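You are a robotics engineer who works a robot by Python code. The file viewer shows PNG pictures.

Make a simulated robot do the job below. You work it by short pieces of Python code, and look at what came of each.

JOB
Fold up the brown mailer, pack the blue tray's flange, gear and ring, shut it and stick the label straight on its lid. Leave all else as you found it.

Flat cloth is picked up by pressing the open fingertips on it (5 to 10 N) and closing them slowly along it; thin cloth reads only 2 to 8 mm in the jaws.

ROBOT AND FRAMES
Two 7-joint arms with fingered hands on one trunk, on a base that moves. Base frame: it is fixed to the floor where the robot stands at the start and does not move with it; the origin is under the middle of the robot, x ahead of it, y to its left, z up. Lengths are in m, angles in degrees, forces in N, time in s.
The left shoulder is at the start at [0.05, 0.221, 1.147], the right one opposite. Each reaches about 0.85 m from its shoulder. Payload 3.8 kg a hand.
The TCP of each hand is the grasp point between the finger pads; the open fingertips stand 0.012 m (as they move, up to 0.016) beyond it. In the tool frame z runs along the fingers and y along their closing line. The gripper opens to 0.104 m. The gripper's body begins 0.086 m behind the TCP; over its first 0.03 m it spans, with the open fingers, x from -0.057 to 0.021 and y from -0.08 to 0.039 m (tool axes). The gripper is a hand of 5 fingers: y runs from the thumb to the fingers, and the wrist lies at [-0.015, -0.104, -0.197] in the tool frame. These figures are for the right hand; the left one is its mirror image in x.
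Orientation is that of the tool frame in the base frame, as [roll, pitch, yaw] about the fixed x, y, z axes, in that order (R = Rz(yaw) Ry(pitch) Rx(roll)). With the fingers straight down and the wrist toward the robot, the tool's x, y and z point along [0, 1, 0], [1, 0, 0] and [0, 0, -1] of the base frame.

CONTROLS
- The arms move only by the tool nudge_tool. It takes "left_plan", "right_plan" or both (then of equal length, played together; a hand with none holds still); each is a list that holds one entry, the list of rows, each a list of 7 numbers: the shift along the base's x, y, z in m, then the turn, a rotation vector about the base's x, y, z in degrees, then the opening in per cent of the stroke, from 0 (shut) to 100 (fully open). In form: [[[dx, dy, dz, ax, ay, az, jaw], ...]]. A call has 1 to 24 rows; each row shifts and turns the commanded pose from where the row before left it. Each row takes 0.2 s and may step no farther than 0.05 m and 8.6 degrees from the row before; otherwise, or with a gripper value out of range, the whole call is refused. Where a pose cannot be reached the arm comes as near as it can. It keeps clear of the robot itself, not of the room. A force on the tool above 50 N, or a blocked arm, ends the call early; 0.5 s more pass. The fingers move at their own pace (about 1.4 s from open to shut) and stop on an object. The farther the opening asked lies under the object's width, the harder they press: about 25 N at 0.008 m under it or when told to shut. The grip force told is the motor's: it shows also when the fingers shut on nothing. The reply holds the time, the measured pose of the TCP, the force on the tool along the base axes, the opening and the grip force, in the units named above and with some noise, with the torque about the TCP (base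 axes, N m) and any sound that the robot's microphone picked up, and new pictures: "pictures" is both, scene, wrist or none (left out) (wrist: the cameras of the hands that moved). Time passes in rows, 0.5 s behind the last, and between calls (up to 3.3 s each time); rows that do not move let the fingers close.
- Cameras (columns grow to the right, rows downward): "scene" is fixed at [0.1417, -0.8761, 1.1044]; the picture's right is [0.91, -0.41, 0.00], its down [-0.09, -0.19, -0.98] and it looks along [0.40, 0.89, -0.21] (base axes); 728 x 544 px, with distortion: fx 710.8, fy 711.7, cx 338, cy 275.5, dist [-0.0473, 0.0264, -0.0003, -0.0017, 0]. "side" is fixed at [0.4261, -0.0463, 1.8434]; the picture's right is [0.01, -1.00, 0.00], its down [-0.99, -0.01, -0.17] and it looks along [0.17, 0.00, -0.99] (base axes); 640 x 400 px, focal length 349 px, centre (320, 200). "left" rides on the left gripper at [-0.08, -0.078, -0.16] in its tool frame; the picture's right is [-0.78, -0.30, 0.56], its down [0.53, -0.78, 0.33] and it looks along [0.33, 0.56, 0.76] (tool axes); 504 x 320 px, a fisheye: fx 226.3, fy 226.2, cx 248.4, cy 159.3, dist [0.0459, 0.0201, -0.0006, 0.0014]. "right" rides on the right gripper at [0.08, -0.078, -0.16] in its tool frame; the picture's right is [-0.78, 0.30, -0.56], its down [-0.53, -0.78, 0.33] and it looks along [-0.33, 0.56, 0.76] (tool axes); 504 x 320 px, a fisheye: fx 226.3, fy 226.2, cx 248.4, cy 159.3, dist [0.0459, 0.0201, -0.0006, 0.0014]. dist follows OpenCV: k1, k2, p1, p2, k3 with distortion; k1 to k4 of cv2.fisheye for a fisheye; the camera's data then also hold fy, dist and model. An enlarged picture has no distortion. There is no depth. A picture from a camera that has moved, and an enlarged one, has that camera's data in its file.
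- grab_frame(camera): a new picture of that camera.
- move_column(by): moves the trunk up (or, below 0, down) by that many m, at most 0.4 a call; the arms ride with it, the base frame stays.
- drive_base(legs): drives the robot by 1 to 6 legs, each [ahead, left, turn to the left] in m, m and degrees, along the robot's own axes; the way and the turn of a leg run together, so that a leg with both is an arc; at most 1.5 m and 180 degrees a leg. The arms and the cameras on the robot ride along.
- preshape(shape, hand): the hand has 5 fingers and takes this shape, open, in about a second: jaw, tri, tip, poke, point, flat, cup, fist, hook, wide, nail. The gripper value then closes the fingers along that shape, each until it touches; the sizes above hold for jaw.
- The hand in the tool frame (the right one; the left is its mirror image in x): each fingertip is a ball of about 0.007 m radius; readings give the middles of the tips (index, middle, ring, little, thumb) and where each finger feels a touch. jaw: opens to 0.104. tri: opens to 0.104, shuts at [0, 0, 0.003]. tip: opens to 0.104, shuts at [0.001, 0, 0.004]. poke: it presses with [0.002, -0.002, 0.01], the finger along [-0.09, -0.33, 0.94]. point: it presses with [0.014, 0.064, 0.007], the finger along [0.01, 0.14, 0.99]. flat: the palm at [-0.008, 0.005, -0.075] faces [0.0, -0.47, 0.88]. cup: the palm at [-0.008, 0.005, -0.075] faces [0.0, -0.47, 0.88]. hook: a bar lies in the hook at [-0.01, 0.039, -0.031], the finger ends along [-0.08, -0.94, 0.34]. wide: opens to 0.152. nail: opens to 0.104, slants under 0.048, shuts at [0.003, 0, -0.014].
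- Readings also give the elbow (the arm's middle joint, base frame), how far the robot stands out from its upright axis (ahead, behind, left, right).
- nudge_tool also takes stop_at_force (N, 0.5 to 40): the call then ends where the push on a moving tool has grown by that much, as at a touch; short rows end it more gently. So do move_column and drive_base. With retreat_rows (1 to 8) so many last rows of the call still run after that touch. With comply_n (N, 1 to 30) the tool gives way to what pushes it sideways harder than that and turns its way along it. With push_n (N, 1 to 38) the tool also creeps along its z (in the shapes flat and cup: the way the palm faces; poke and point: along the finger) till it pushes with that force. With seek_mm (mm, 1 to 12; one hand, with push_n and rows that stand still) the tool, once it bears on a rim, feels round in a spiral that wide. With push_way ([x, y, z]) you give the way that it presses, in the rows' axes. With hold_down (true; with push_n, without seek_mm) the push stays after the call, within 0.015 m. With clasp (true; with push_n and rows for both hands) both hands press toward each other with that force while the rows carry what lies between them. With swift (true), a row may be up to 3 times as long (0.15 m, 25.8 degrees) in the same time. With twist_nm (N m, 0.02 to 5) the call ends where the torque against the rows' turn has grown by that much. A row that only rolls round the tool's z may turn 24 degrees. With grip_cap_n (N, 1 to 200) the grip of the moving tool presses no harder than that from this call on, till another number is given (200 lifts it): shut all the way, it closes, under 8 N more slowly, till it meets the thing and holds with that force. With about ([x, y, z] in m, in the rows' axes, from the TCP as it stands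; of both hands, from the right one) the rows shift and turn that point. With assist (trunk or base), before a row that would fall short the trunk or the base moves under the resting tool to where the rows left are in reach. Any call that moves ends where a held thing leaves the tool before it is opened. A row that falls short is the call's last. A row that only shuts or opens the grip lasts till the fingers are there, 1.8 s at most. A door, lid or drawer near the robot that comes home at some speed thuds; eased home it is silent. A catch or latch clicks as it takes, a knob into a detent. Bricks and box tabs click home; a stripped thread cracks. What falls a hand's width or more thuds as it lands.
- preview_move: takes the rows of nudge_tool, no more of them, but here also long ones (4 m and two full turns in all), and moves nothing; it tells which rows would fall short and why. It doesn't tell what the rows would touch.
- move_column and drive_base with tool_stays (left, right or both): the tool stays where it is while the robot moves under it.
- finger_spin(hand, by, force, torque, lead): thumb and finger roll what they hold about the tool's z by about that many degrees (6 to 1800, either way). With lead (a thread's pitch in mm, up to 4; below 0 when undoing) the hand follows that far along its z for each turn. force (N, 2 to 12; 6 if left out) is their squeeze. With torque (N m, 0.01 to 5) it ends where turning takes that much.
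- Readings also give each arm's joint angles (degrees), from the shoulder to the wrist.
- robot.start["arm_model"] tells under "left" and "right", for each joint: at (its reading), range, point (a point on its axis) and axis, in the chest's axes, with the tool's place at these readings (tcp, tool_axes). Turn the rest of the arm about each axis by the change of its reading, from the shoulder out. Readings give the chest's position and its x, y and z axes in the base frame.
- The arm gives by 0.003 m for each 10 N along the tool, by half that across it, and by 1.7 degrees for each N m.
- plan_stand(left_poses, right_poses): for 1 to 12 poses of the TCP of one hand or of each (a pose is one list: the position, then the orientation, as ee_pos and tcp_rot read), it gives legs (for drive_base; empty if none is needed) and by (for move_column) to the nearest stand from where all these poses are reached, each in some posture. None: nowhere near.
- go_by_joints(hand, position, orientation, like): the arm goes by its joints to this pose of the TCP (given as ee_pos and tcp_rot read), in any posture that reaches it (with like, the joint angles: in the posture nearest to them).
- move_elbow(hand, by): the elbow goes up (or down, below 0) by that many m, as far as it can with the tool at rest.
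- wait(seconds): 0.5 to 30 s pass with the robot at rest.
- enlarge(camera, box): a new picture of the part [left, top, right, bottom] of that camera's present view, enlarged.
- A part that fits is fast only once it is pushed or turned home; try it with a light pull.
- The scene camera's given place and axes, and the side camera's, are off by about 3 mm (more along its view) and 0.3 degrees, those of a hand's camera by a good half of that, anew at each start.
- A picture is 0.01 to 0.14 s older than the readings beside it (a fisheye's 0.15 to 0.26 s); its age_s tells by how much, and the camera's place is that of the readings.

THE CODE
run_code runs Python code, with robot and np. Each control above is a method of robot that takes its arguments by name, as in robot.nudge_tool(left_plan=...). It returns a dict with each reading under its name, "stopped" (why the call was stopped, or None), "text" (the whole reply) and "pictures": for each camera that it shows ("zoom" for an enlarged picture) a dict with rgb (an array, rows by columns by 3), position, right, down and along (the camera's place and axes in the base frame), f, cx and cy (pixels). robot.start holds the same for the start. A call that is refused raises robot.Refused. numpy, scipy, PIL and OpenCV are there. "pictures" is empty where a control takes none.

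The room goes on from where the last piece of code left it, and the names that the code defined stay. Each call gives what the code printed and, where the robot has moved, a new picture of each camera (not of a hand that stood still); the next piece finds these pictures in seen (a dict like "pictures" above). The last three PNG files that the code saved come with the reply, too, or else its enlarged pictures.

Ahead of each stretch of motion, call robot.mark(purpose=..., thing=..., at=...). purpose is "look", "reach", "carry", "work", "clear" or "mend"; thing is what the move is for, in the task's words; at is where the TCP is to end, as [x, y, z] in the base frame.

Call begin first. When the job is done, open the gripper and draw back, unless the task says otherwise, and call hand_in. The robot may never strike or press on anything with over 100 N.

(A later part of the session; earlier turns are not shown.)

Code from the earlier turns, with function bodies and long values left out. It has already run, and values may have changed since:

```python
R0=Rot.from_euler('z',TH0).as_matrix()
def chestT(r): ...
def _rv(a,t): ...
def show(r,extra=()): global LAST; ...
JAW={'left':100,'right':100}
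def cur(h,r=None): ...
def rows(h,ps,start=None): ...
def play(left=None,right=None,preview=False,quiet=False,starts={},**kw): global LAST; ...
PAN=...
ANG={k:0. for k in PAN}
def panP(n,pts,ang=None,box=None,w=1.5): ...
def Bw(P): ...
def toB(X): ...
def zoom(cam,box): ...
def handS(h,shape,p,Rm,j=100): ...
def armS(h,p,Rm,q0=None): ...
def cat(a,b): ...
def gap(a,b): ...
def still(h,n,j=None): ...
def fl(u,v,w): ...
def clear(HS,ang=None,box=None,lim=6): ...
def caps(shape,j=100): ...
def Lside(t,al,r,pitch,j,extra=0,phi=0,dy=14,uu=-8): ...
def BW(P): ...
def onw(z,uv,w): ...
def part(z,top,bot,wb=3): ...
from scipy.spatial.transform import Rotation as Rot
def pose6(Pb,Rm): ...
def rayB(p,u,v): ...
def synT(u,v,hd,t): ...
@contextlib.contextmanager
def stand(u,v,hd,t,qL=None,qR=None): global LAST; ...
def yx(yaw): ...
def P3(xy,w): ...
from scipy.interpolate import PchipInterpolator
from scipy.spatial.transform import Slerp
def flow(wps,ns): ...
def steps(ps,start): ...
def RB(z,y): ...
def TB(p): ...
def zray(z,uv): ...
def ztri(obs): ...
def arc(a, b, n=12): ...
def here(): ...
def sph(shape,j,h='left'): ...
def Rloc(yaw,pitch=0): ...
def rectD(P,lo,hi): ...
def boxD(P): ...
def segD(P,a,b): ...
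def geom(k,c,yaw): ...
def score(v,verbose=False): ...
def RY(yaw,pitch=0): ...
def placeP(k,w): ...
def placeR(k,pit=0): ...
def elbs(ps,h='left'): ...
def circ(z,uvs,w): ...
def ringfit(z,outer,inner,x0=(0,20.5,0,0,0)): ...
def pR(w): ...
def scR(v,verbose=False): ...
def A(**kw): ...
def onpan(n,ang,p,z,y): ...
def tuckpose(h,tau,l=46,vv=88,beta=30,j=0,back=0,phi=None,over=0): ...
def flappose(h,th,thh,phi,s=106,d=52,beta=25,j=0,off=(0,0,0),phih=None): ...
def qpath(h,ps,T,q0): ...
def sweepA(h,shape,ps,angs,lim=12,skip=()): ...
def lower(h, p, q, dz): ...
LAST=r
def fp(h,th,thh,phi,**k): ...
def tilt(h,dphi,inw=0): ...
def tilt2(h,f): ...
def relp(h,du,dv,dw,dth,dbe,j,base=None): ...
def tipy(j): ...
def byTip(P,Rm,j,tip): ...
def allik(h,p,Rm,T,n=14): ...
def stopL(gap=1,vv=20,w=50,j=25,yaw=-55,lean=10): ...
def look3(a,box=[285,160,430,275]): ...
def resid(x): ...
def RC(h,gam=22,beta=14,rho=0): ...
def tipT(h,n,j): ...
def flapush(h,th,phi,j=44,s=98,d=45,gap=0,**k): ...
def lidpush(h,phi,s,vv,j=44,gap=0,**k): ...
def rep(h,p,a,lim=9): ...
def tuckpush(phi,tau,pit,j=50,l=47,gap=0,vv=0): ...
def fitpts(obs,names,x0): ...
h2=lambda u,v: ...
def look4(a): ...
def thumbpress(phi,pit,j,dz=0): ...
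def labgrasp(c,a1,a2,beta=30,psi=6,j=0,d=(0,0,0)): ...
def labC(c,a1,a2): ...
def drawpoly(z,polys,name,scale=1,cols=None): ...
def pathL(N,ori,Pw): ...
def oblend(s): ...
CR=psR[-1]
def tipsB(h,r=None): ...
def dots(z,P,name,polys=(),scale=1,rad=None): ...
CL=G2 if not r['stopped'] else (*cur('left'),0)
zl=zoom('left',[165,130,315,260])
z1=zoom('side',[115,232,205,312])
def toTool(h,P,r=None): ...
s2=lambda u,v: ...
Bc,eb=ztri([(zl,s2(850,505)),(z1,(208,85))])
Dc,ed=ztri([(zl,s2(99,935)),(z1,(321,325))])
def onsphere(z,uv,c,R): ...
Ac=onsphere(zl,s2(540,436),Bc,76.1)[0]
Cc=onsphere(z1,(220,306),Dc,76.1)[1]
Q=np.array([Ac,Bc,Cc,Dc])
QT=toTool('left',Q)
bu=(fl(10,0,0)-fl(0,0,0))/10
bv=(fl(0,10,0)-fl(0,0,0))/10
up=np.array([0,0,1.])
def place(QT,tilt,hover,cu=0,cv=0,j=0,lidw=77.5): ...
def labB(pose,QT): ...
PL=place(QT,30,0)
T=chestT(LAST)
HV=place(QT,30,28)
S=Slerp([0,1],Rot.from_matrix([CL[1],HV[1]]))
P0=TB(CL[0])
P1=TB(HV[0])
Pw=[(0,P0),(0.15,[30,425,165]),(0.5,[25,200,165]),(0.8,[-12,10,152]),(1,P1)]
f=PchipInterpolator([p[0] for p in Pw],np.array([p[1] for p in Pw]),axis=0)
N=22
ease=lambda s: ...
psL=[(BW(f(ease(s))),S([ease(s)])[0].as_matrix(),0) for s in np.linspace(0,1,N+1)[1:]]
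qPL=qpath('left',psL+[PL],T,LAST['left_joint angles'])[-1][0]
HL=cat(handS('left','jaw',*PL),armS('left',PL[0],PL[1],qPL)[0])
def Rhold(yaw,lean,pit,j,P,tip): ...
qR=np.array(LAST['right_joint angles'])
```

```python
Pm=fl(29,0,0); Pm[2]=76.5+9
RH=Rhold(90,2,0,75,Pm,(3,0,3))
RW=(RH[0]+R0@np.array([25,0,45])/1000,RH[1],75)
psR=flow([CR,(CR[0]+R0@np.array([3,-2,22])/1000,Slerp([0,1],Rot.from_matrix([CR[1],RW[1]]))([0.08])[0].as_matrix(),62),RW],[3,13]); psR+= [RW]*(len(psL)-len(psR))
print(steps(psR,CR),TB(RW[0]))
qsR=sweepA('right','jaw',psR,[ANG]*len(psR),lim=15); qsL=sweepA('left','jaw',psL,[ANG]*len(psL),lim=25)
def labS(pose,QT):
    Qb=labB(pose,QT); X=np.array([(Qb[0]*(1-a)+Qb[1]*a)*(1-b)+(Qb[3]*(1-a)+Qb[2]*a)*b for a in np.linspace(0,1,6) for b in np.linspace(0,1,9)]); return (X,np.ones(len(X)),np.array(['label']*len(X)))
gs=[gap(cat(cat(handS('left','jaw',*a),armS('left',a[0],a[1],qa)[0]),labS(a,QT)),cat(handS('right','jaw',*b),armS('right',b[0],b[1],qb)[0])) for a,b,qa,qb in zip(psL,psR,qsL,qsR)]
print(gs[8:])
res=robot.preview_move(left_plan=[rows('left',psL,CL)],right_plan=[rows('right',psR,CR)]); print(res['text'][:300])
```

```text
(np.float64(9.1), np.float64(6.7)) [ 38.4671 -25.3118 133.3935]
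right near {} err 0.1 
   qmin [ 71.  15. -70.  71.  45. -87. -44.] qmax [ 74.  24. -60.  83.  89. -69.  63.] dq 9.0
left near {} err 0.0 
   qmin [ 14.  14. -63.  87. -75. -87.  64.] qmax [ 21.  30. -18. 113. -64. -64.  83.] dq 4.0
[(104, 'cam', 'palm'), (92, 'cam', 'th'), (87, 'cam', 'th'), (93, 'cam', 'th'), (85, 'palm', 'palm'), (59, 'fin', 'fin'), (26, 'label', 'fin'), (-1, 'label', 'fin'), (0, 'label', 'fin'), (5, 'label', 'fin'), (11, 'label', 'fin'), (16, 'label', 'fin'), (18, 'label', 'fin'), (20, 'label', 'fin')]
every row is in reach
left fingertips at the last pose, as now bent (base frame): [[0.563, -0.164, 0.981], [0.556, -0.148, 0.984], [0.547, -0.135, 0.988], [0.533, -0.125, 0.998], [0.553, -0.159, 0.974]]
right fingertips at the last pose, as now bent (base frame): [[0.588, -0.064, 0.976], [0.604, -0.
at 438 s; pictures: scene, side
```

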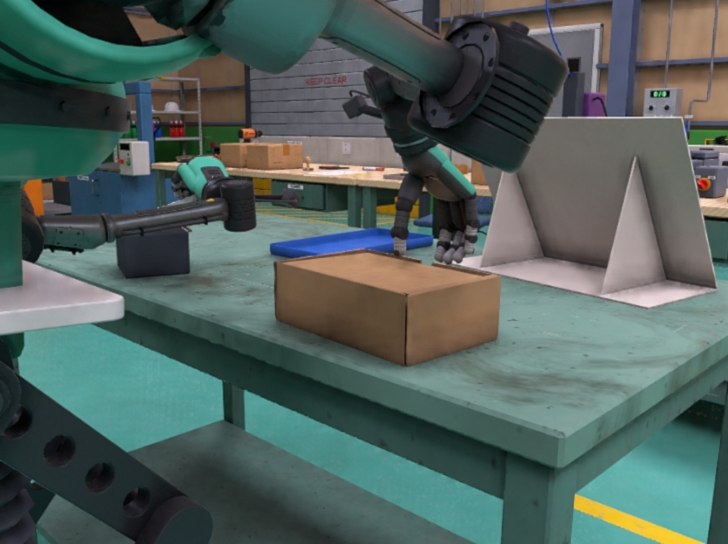

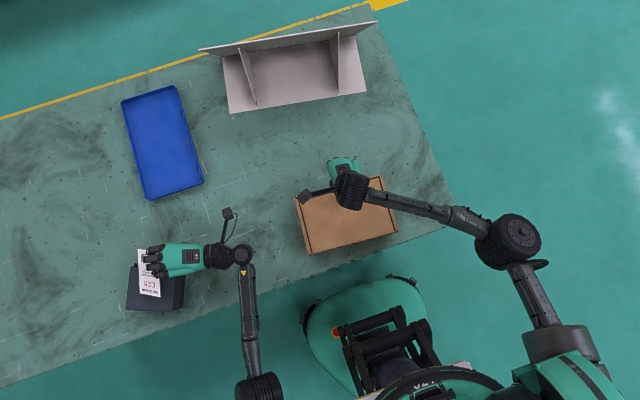

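```python
RW=(RH[0]+R0@np.array([45,0,62])/1000,RH[1],75)
psR=flow([CR,(CR[0]+R0@np.array([4,-2,24])/1000,Slerp([0,1],Rot.from_matrix([CR[1],RW[1]]))([0.08])[0].as_matrix(),62),RW],[3,13]); psR+= [RW]*(len(psL)-len(psR))
Pw=[(0,P0),(0.15,[26,425,165]),(0.5,[5,200,163]),(0.8,[-22,10,148]),(1,P1)]
f=PchipInterpolator([p[0] for p in Pw],np.array([p[1] for p in Pw]),axis=0)
psL=[(BW(f(ease(s))),S([ease(s)])[0].as_matrix(),0) for s in np.linspace(0,1,N+1)[1:]]
qsR=sweepA('right','jaw',psR,[ANG]*len(psR),lim=15); qsL=sweepA('left','jaw',psL,[ANG]*len(psL),lim=25)
gs=[gap(cat(cat(handS('left','jaw',*a),armS('left',a[0],a[1],qa)[0]),labS(a,QT)),cat(handS('right','jaw',*b),armS('right',b[0],b[1],qb)[0])) for a,b,qa,qb in zip(psL,psR,qsL,qsR)]
print(min(gs),steps(psL,CL),steps(psR,CR))
if min(gs)[0]>15:
    robot.mark(purpose='carry',thing='label',at=[float(x) for x in HV[0]])
    r=play(left=psL,right=psR,starts={'left':CL,'right':CR}); CL=psL[-1]; CR=psR[-1]
    Qp=labB(cur('left'),QT)
    zl=zoom('left',[165,130,315,260]); dots(zl,[],'a.png',[Qp],scale=2)
    z1=zoom('side',[285,170,405,260]); dots(z1,[],'b.png',[Qp],scale=2)
    z2=zoom('scene',[265,180,515,375]); dots(z2,[],'c.png',[Qp],scale=1.5)
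```

```text
right near {} err 0.1 
   qmin [ 73.  15. -70.  64.  45. -87. -47.] qmax [ 74.  23. -59.  82.  90. -71.  63.] dq 9.0
left near {} err 0.2 
   qmin [ 12.  14. -62.  88. -76. -87.  64.] qmax [ 21.  30. -18. 116. -64. -63.  83.] dq 4.0
(25, 'label', 'fin') (np.float64(40.2), np.float64(4.3)) (np.float64(9.5), np.float64(6.7))
t 443.0 stopped: None
  left B [-27.4 -67.2 133.9] F [ 0.  -0.9  0.3] w 0.0 g 6.6 jaw q [ 18.  15. -62. 111. -71. -63.  64.]
     idx [-20.3 -74.1 136.4] thumb [-28.  -65.8 129. ]
  right B [ 59.7 -25.  147.2] F [0.2 0.2 0.8] w 0.0783 g 0.1 jaw q [ 73.  18. -58.  64.  90. -78. -48.]
     idx [ 55.7  20.7 144.4] thumb [ 57.4 -72.  143.7]
  * left_touch [[-0.0072, 0.0022, 0.0031], [0.01, -0.001, 0.0038], [0.0263, -0.0026, 0.0002], None, [0.0009, -0.0001, 0.0025]]
  * left joints allow a turn about the tool's z of [300.0, -60.0]
  * right joints allow a turn about the tool's z of [180.0, -30.0]
at 443 s; pictures: scene, right, left, side, a.png, b.png, c.png
```

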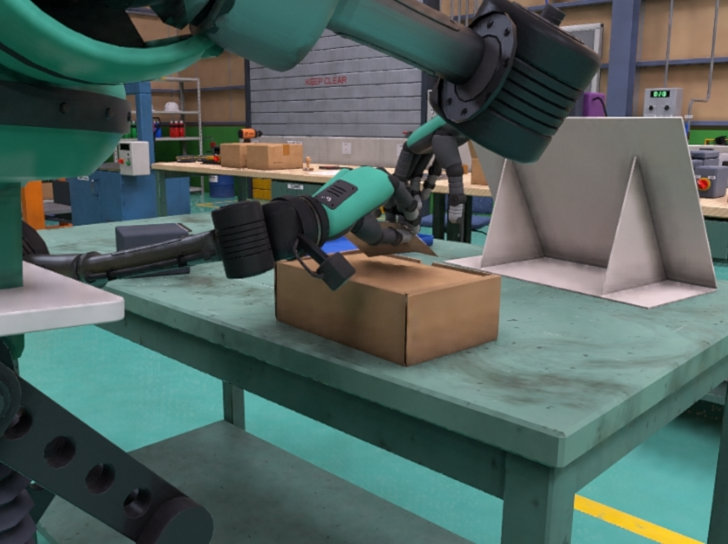

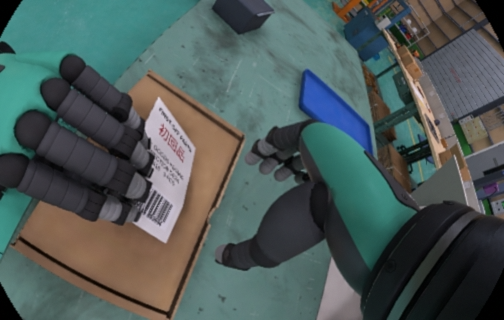

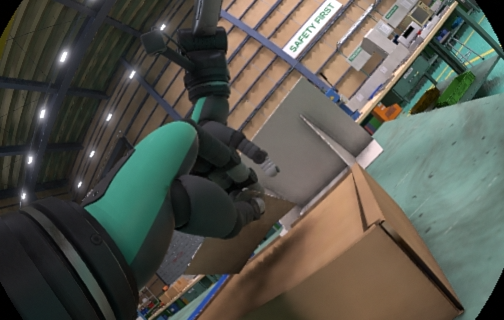

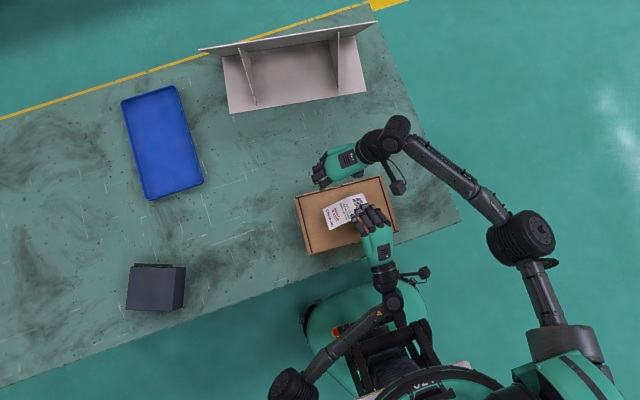

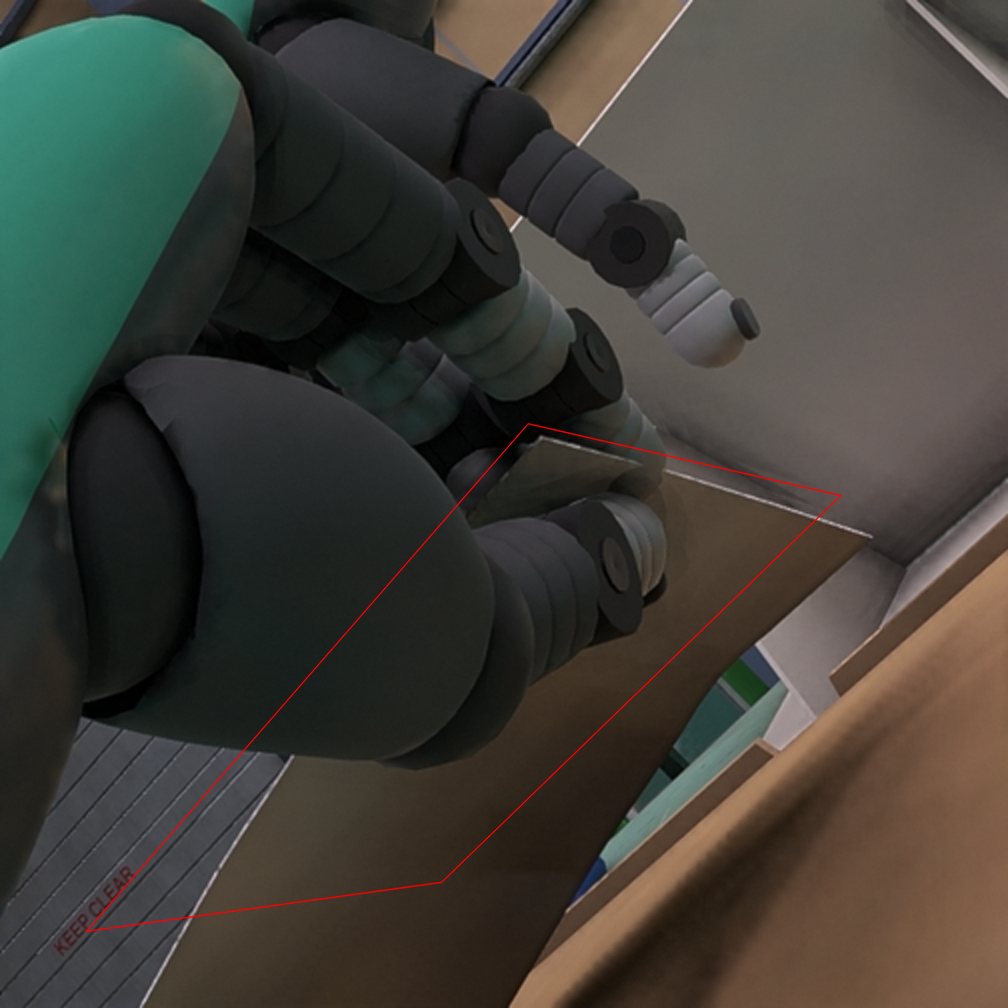

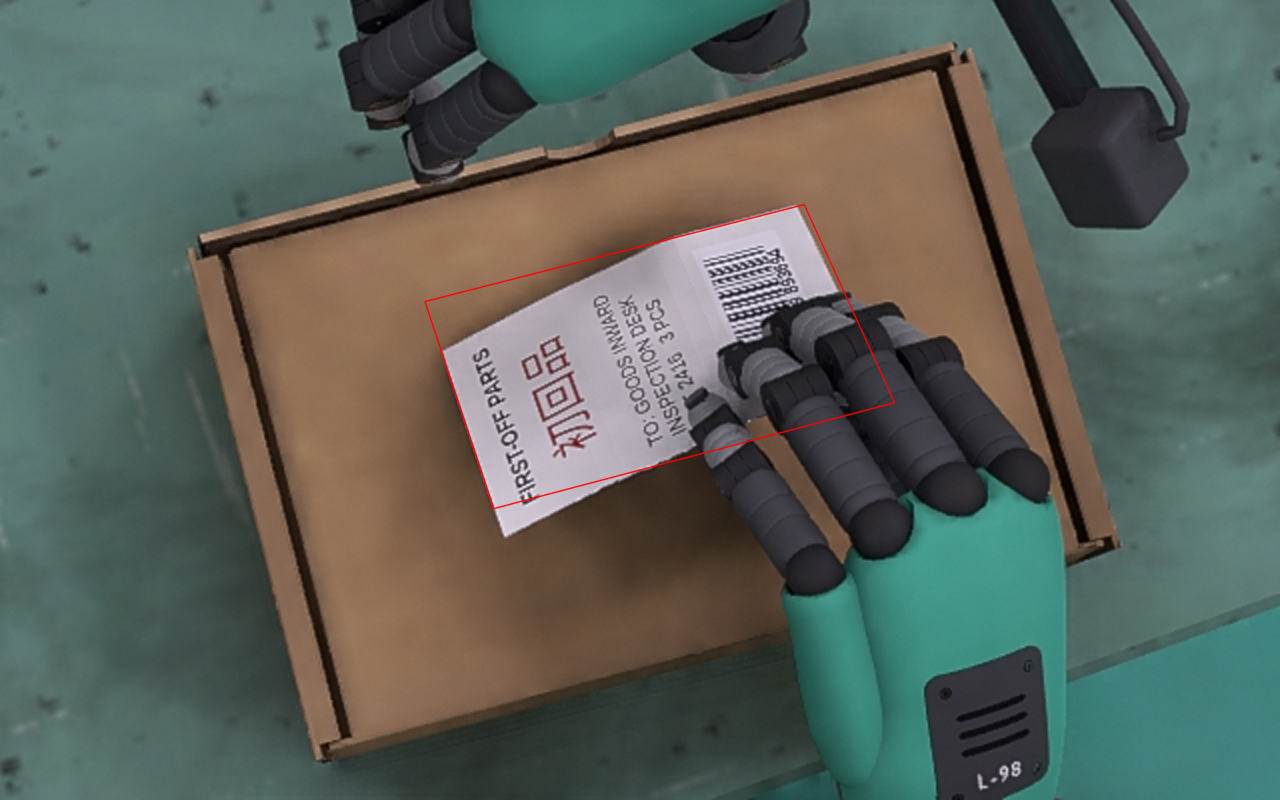

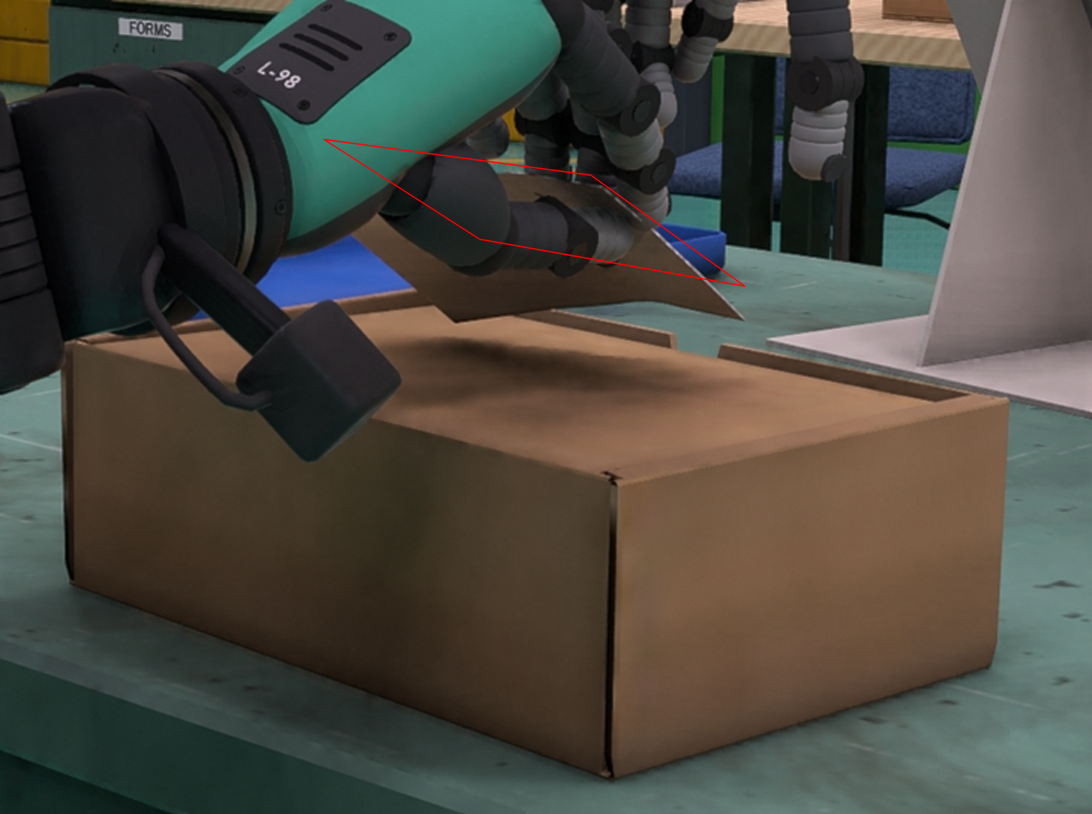

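```python
zr=zoom('right',[95,85,255,255]); dots(zr,[],'a.png',[],scale=2)
zl=zoom('left',[170,165,310,295]); dots(zl,[],'b.png',[],scale=2)
print(zr['rgb'].shape,zl['rgb'].shape)
```

```text
(504, 504, 3) (504, 504, 3)
at 443 s; pictures: a.png, b.png
```

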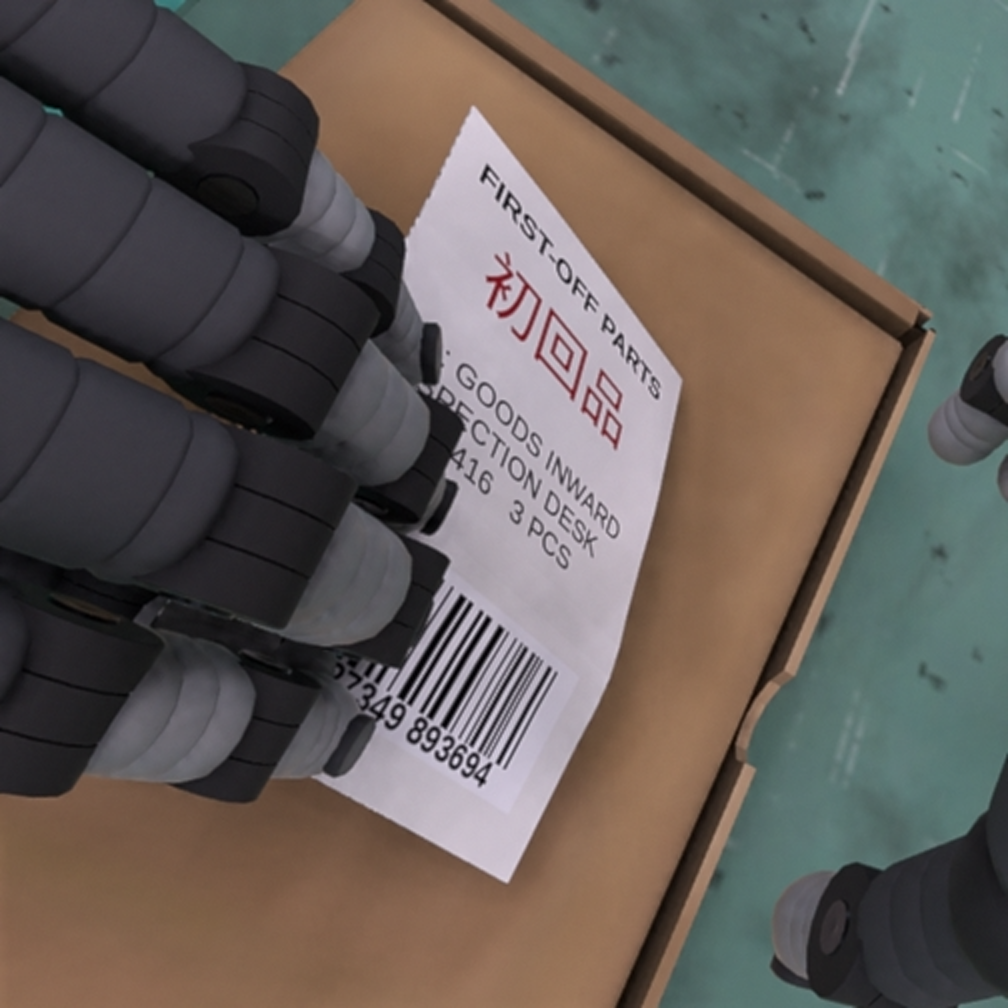

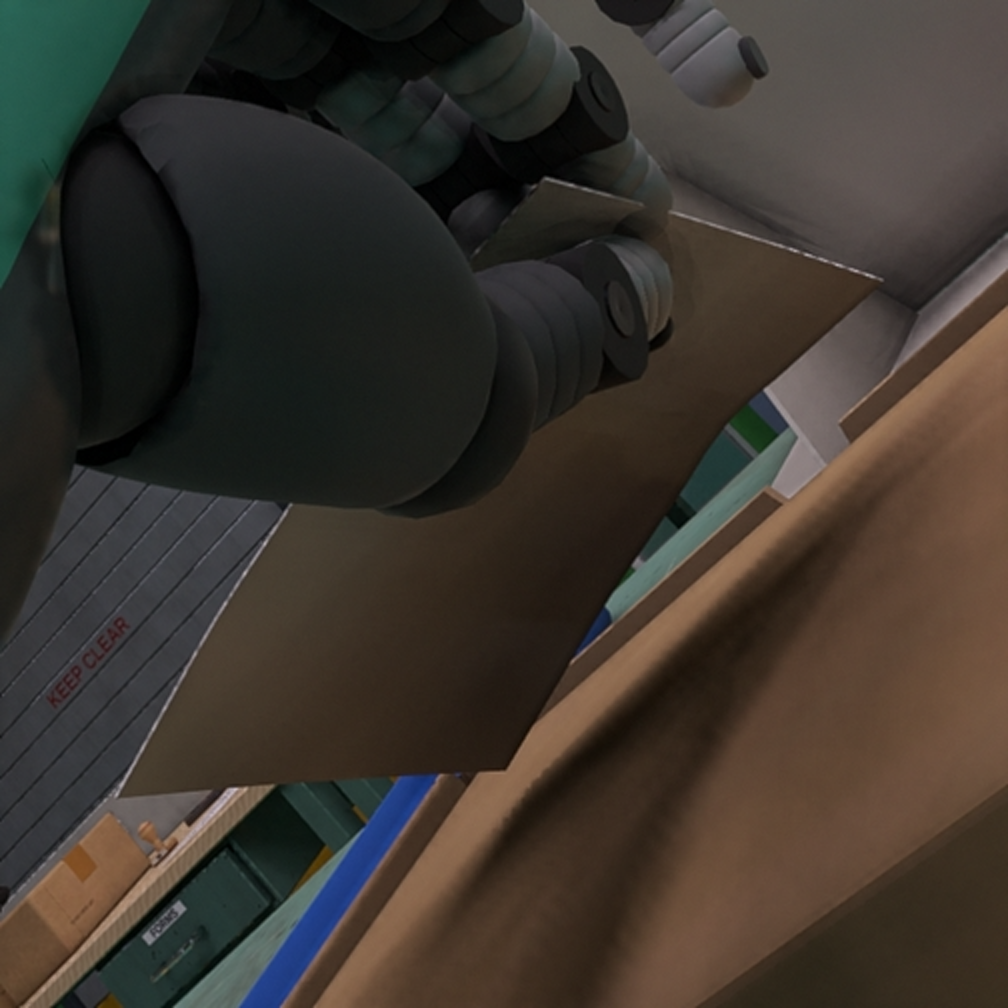

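```python
s15=lambda u,v:((u+0.5)/1.5-0.5,(v+0.5)/1.5-0.5)
Bc,e=ztri([(zl,s2(883,280)),(zr,s2(508,883)),(z1,s2(798,207)),(z2,s15(745,321))]); print('B',Bc,e)
Cc,e=ztri([(zl,s2(506,770)),(zr,s2(683,380)),(z1,s2(443,349)),(z2,s15(457,322))]); print('C',Cc,e)
Dc,e=ztri([(zl,s2(118,796)),(zr,s2(473,105)),(z1,s2(505,537))]); print('D',Dc,e)
Kc,e=ztri([(zl,s2(728,422)),(zr,s2(608,685)),(z1,s2(670,240)),(z2,s15(645,301))]); print('K',Kc,e)
for nm_,ob in (('B',[(zl,s2(883,280)),(zr,s2(508,883))]),('C',[(zl,s2(506,770)),(zr,s2(683,380))]),('D',[(zl,s2(118,796)),(zr,s2(473,105))])): print(nm_,'hand cams',ztri(ob))
Ac=onsphere(zl,s2(545,179),Bc,76.0)[0]; print('A',Ac.round(1))
print('BK',np.linalg.norm(Bc-Kc),'KC',np.linalg.norm(Kc-Cc),'CD',np.linalg.norm(Cc-Dc),'AD',np.linalg.norm(Ac-Dc))
o0=fl(0,0,0); inb=lambda P:(np.atleast_2d(P)-o0)@np.array([bu,bv,up]).T
print(inb([Ac,Bc,Kc,Cc,Dc]).round(1))
# box outer corners from the side camera
for nm_,uv,w in (('FL',(190,250),80),('FR',(970,50),80),('BR',(1120,545),80),('BL',(318,762),80),('lidFL',(230,251),75),('lidFR',(935,69),75),('lidBL',(349,738),79)):
    print(nm_,inb(onw(z1,s2(*uv),w)).round(1))
print('lidFL by right cam',inb(onw(zr,s2(902,343),75)).round(1), ztri([(zr,s2(902,343)),(z1,s2(230,251))]))
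```

```text
B [ 20.4 -79.5  98.3] [0.9, 2.2, 1.7, 1.7]
C [12.3 31.9 83.8] [0.6, 2.5, 1.4, 2.0]
D [-49.5  33.2 130.3] [0.9, 1.4, 1.0]
K [ 21.7 -41.3  98.8] [0.9, 1.0, 0.8, 1.4]
B hand cams (array([ 21. , -78.3,  99.1]), [0.9, 0.9])
C hand cams (array([12. , 33.5, 84.3]), [0.9, 0.9])
D hand cams (array([-49.5,  34.3, 129.9]), [0.9, 0.9])
A [-40.1 -77.2 144.3]
BK 38.22538423613293 KC 75.31002589297124 CD 77.35101809284737 AD 111.69039251947207
[[-18.9 -54.4 144.3]
 [ 41.6 -53.8  98.3]
 [ 41.1 -15.6  98.8]
 [ 28.2  57.1  83.8]
 [-33.6  55.5 130.3]]
FL [[ 77.4 121.1  80. ]]
FR [[  77.  -122.1   80. ]]
BR [[ -77.9 -122.4   80. ]]
BL [[-78.9 121.8  80. ]]
lidFL [[ 75.  109.7  75. ]]
lidFR [[  74.9 -111.3   75. ]]
lidBL [[-74.5 111.4  79. ]]
lidFL by right cam [[ 75.3 113.2  75. ]] (array([60.6, 82.2, 79.4]), [0.1, 0.1])
at 443 s; pictures: none, as the robot has not moved
```

```python
def shiftB(pose,d,j=None): return (pose[0]+R0@(bu*d[0]+bv*d[1]+up*d[2])/1000,pose[1],pose[2] if j is None else j)
F0=np.array([38-41.6,-57.15+53.8,77-98.3])
offs=[F0*0+np.array([5,0,-0.8]),np.array([10.5,0,-2.0])]+[F0+np.array([13.4*t,3.3*min(1,t)**2,14.5*t]) for t in (1.2,1.0,0.8,0.6,0.4,0.2,0)]+[F0+np.array([-1.6,0,-2.5]),F0+np.array([-3,0,-5])]
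ps=[shiftB(CL,d) for d in offs]
sweepA('left','jaw',ps,[ANG]*len(ps),lim=14)
robot.mark(purpose='carry',thing='label',at=[float(x) for x in ps[-1][0]])
r=play(left=ps,starts={'left':CL},stop_at_force=5); CL=ps[-1] if not r['stopped'] else (*cur('left'),0)
TG=np.array([fl(0,0,0)+bu*a*38.05+bv*b*57.15+up*(77.8-a*1.0) for a,b in((-1,-1),(1,-1),(1,1),(-1,1))])
zl=zoom('left',[165,150,315,290]); dots(zl,[],'a.png',[TG],scale=2)
z1=zoom('side',[285,170,405,260]); dots(z1,[],'b.png',[TG],scale=2)
zr=zoom('right',[95,85,255,255]); dots(zr,[],'c.png',[TG],scale=2)
```

```text
left near {'K:th': (13.1, 10), 'lid:th': (11.7, 10)} err 0.0 
   qmin [ 16.  14. -64. 107. -75. -64.  65.] qmax [ 19.  15. -62. 110. -71. -63.  69.] dq 1.0
t 445.7 stopped: None
  left B [-34.  -69.7 105. ] F [-0.6 -0.   0.1] w 0.0 g 7.2 jaw q [ 16.  15. -64. 108. -75. -63.  69.]
     idx [-26.9 -76.6 107.5] thumb [-34.6 -68.3 100.1]
  right B [ 59.5 -24.9 147.3] F [0.5 0.3 0.9] w 0.0783 g 0.2 jaw q [ 73.  18. -58.  64.  90. -78. -48.]
     idx [ 55.6  20.9 144.5] thumb [ 57.3 -71.9 143.8]
  * left_touch [[-0.007, 0.0017, 0.003], [0.0097, -0.0012, 0.0029], [0.0263, -0.0024, -0.0002], None, [0.0015, 0.0002, 0.003]]
  * left joints allow a turn about the tool's z of [280.0, -60.0]
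at 446 s; pictures: scene, left, side, a.png, b.png, c.png
```

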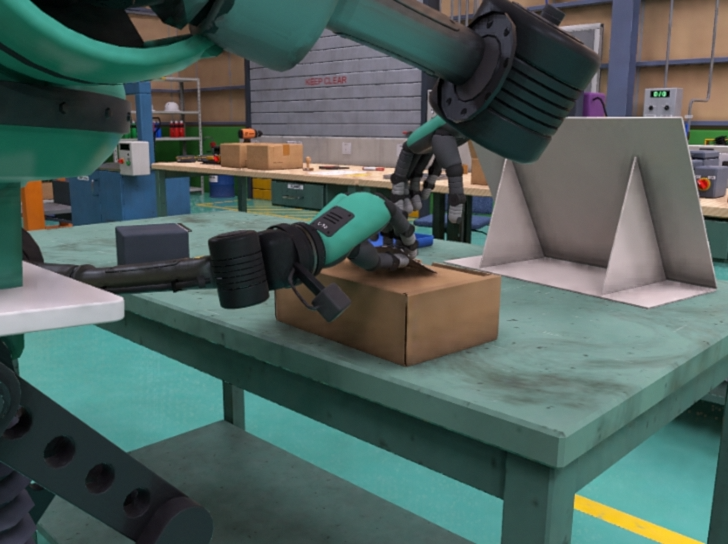

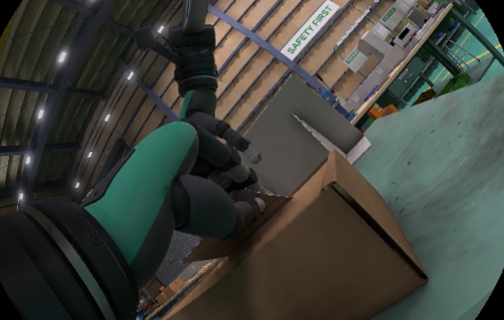

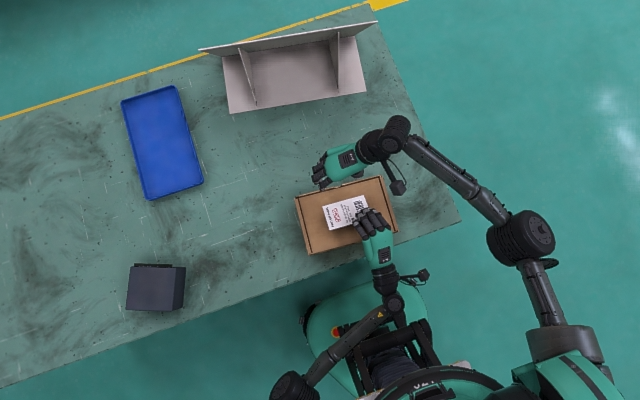

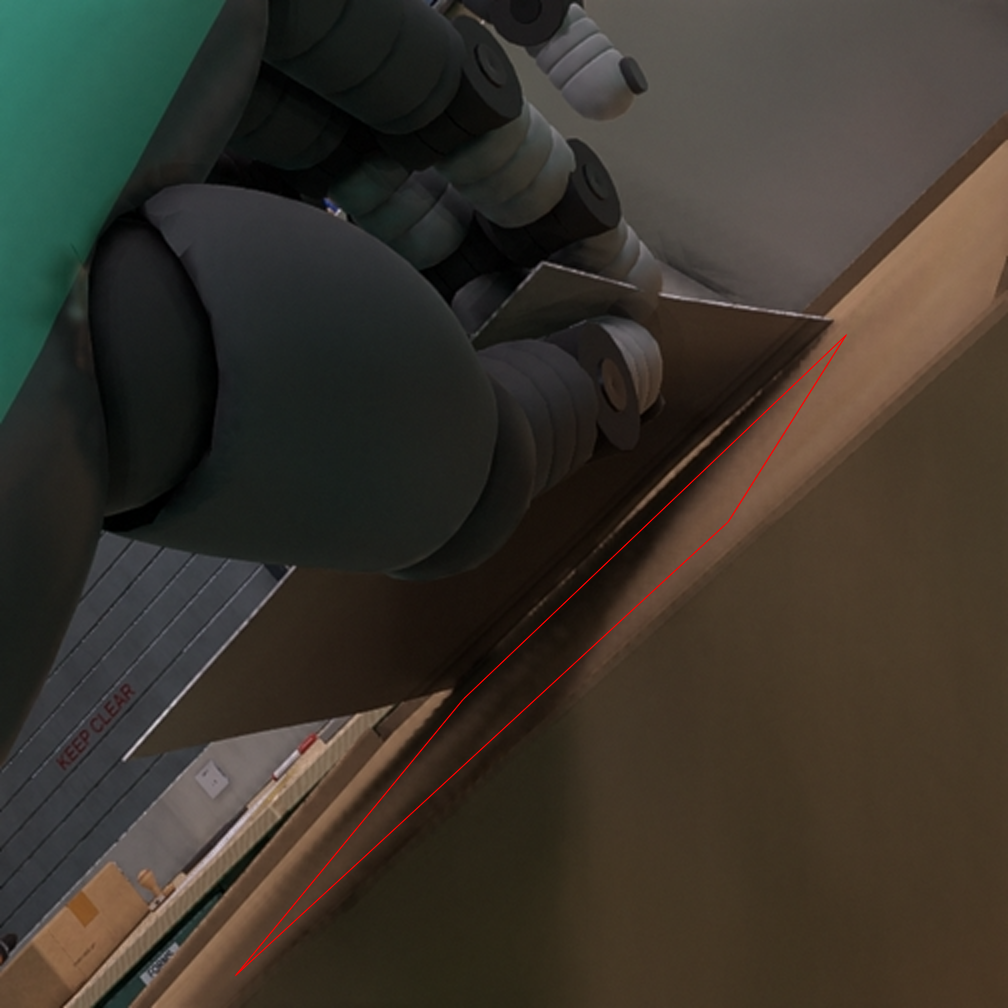

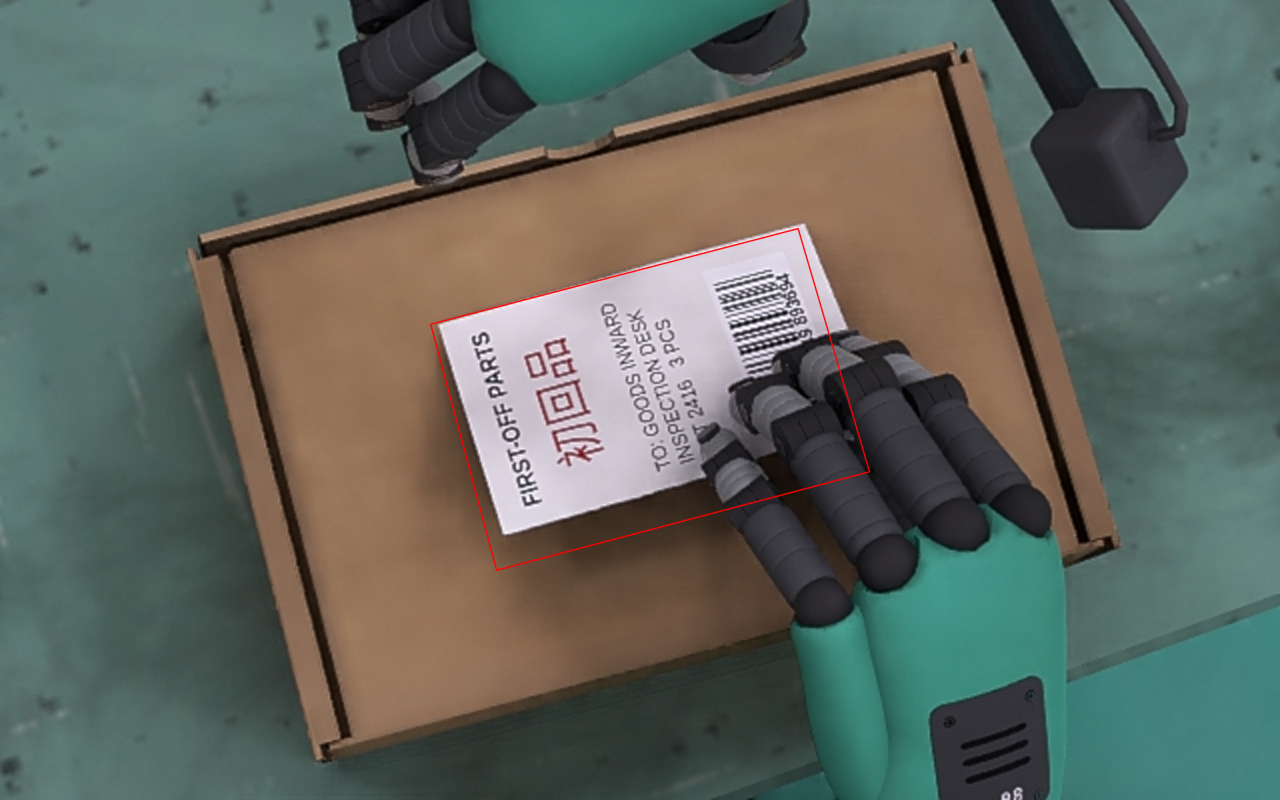

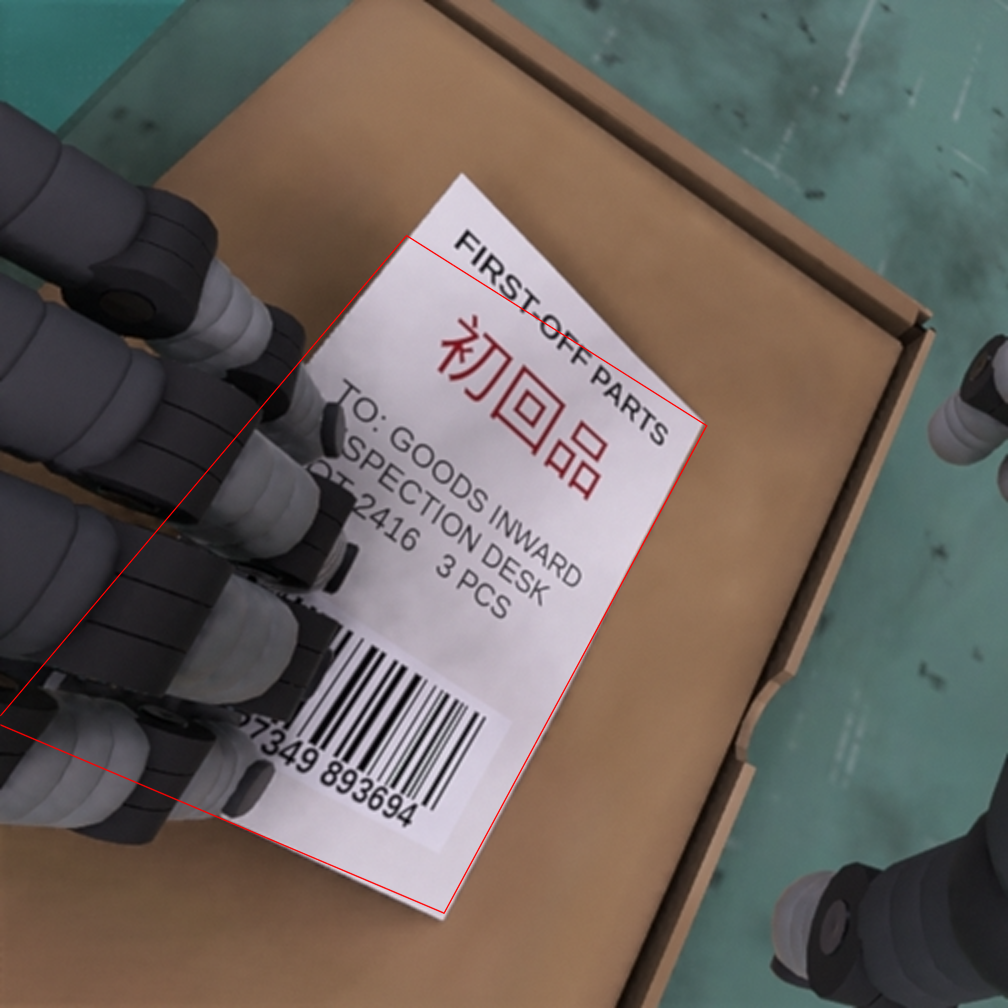

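```python
Pm=fl(0,0,0)+bu*32-bv*1; Pm[2]=77+9+6
RH=Rhold(90,-2,0,72,Pm,(3,0,3))
mid=(RH[0]+R0@(bu*6+up*16)/1000,RH[1],72)
ps=flow([CR,mid,RH],[3,3])
HLn=handS('left','jaw',*CL); print(min(gap(handS('right','jaw',*p),HLn) for p in ps),steps(ps,CR))
robot.mark(purpose='reach',thing='label',at=[float(x) for x in RH[0]])
r=play(right=ps,starts={'right':CR},quiet=True); CR=RH
robot.mark(purpose='work',thing='label',at=[float(x) for x in RH[0]-np.array([0,0,0.008])])
r=robot.nudge_tool(**still('right',5),push_n=7,hold_down=True); show(r)
print(inb(tipsB('right')).round(1))
zl=zoom('left',[165,150,315,290]); dots(zl,[],'a.png',[TG],scale=1.5)
z1=zoom('side',[285,170,405,260]); dots(z1,[],'b.png',[TG],scale=1.5)
zr=zoom('right',[150,110,310,300]); dots(zr,[],'c.png',[TG],scale=2)
```

```text
(27, 'th', 'fin') (np.float64(22.9), np.float64(1.3))
t 448.5 stopped: None
  left B [-34.7 -70.2 106. ] F [ 2.1  0.2 -1.4] w 0.0 g 7.4 jaw q [ 16.  15. -64. 107. -75. -63.  69.]
     idx [-27.7 -77.  108.5] thumb [-35.3 -68.6  99.3]
  right B [ 15.9 -25.6  91.2] F [0.3 0.1 6.5] w 0.0741 g 0.1 jaw q [ 64.  25. -60.  81.  84. -70. -43.]
     idx [12.2 20.1 87.6] thumb [ 14.1 -71.8  87.8]
  * left_mean force [1.2, 0.42, -1.39]
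  * left_touch [[-0.0066, 0.0024, 0.003], [0.01, -0.0012, 0.003], [0.0261, -0.0035, -0.0006], None, [0.0008, -0.0002, 0.0024]]
  * right_mean force [-0.15, 0.34, 5.57]
  * right_still pressing with 7
  * right_touch [[0.01, 0.048, 0.0111], None, None, None, [0.0037, -0.0517, 0.0111]]
  * right joints allow a turn about the tool's z of [210.0, -70.0]
[[ 28.7  45.3  87.6]
 [ 45.6  43.9  88. ]
 [ 62.7  44.9  93. ]
 [ 76.1  46.4 105.9]
 [ 34.9 -46.4  87.8]]
at 449 s; pictures: scene, right, side, a.png, b.png, c.png
```

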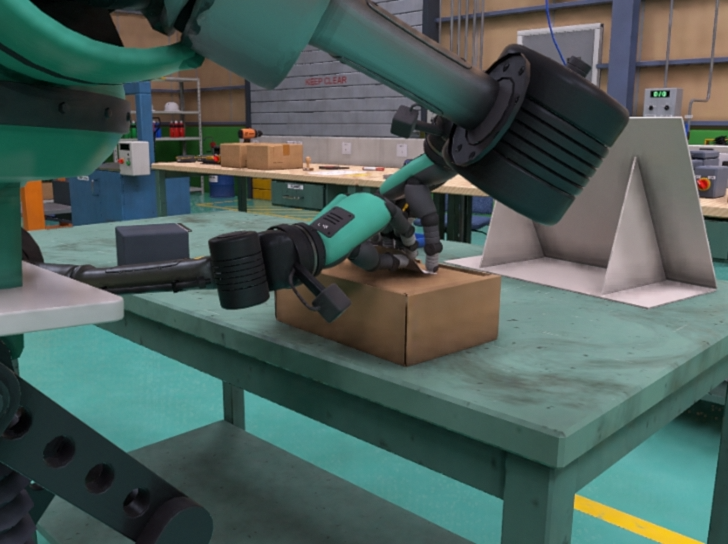

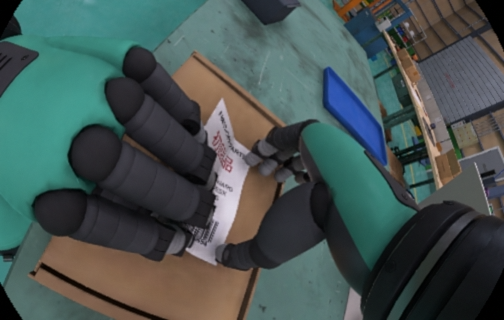

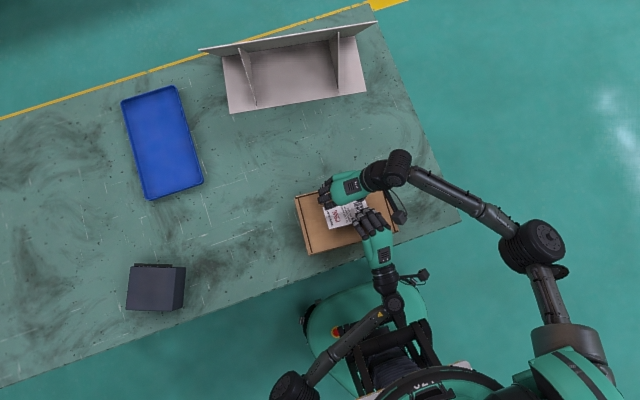

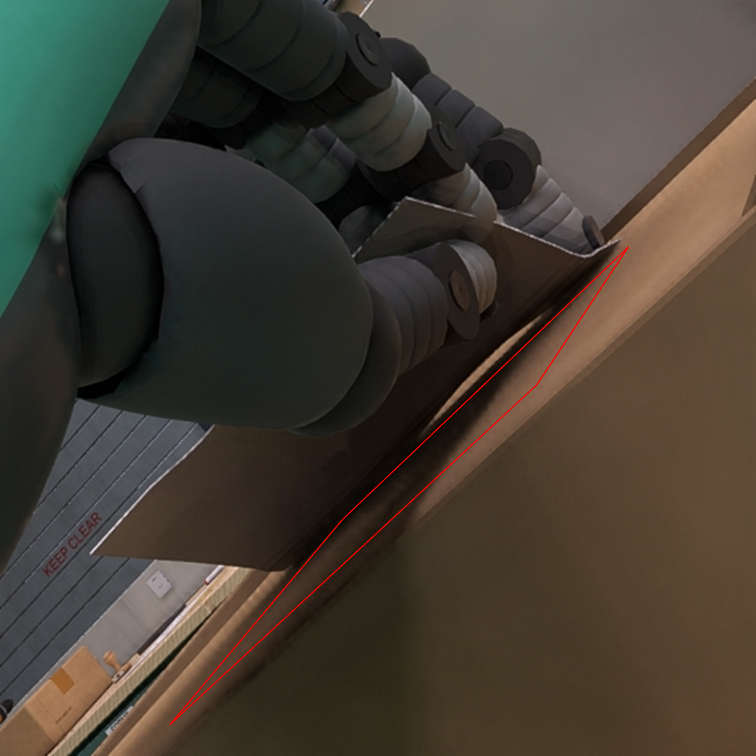

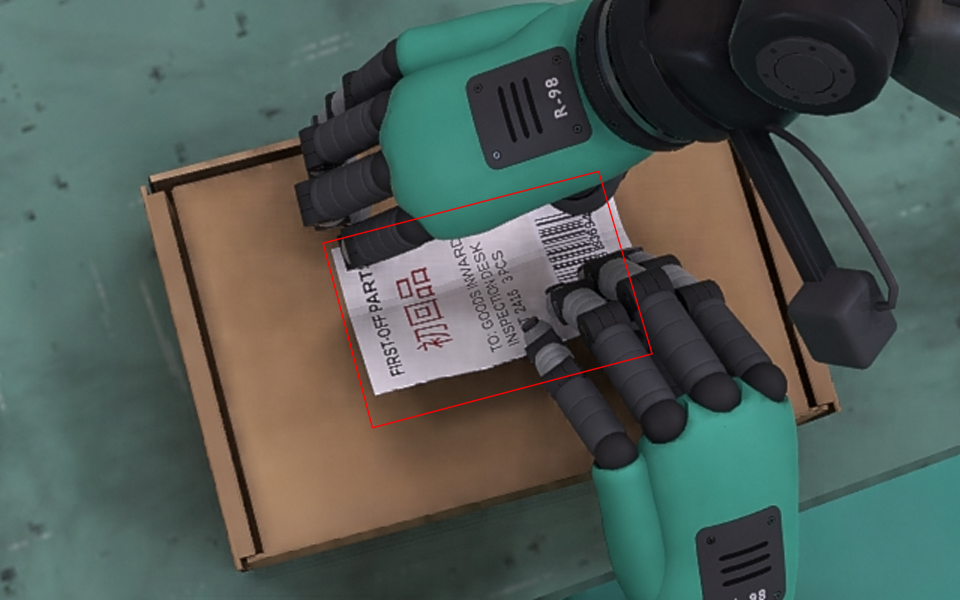

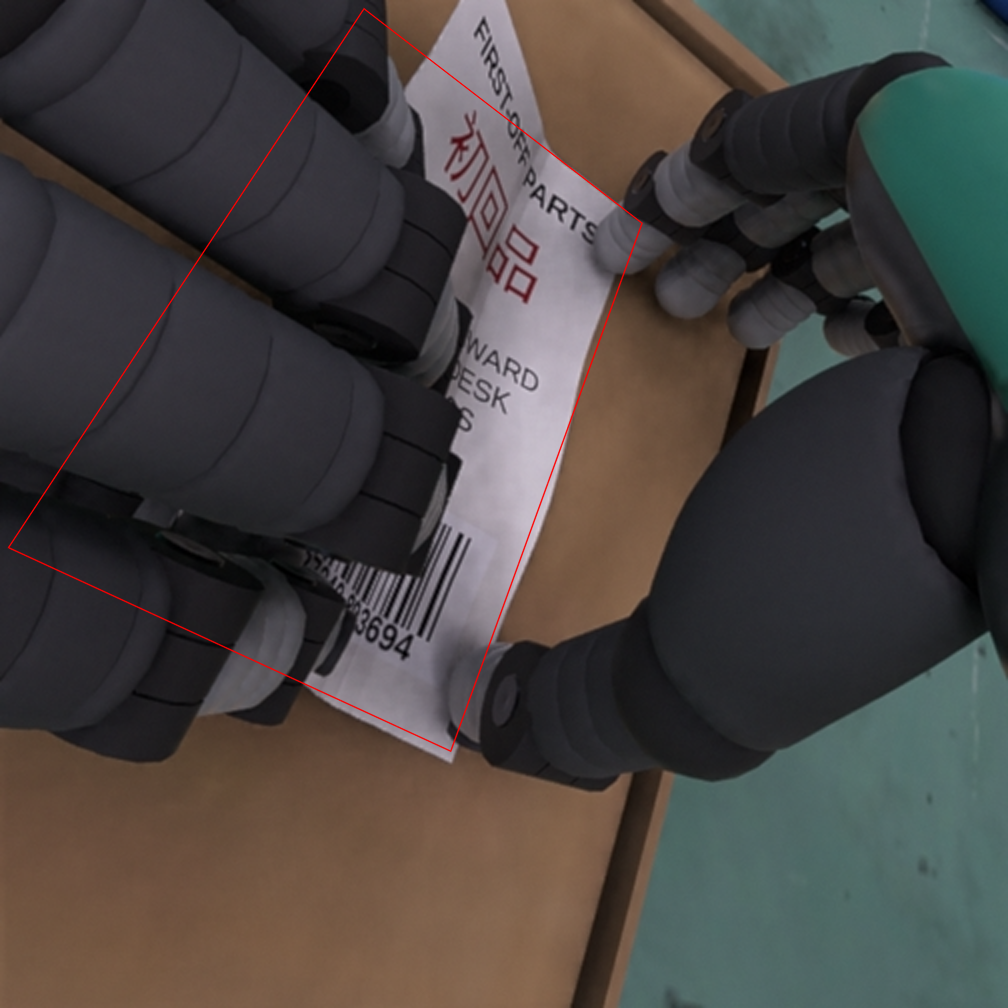

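```python
zt=CL[1][:,2]
ps=[(CL[0],CL[1],7),(CL[0],CL[1],14)]+[(CL[0]-zt*d/1000-np.array([0,0,dz/1000]),CL[1],16) for d,dz in((4,0.5),(12,2),(22,4),(32,6),(42,8),(52,9))]
sweepA('left','jaw',ps,[ANG]*len(ps),lim=10)
robot.mark(purpose='clear',thing='label',at=[float(x) for x in ps[-1][0]])
r=play(left=ps,starts={'left':CL},stop_at_force=6,grip_cap_n=200); CL=ps[-1] if not r['stopped'] else (*cur('left'),JAW['left'])
zl=zoom('left',[165,130,315,270]); dots(zl,[],'a.png',[TG],scale=1.5)
z1=zoom('side',[285,170,405,260]); dots(z1,[],'b.png',[TG],scale=1.5)
zr=zoom('right',[130,110,310,300]); dots(zr,[],'c.png',[TG],scale=2)
```

```text
left near {'lid:th': (7.0, 1)} err 0.2 
   qmin [ 12.  15. -67. 107. -78. -68.  65.] qmax [ 16.  15. -64. 114. -75. -64.  69.] dq 1.0
t 452.9 stopped: None
  left B [-79.5 -77.4 119.7] F [0.1 0.1 0.2] w 0.0195 g 0.1 jaw q [ 12.  16. -68. 114. -78. -68.  66.]
     idx [-68.6 -86.1 129.2] thumb [-86.5 -72.6 104.7]
  right B [ 16.  -25.1  91.2] F [-0.   1.3  7.1] w 0.0729 g 0.5 jaw q [ 63.  25. -60.  81.  84. -70. -43.]
     idx [12.  17.5 86.8] thumb [ 14.4 -67.9  88.2]
  * right_still pressing with 7
  * right_touch [[0.0103, 0.0455, 0.0123], None, None, None, [0.0039, -0.048, 0.0103]]
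  * left joints allow a turn about the tool's z of [260.0, -50.0]
at 453 s; pictures: scene, left, side, a.png, b.png, c.png
```

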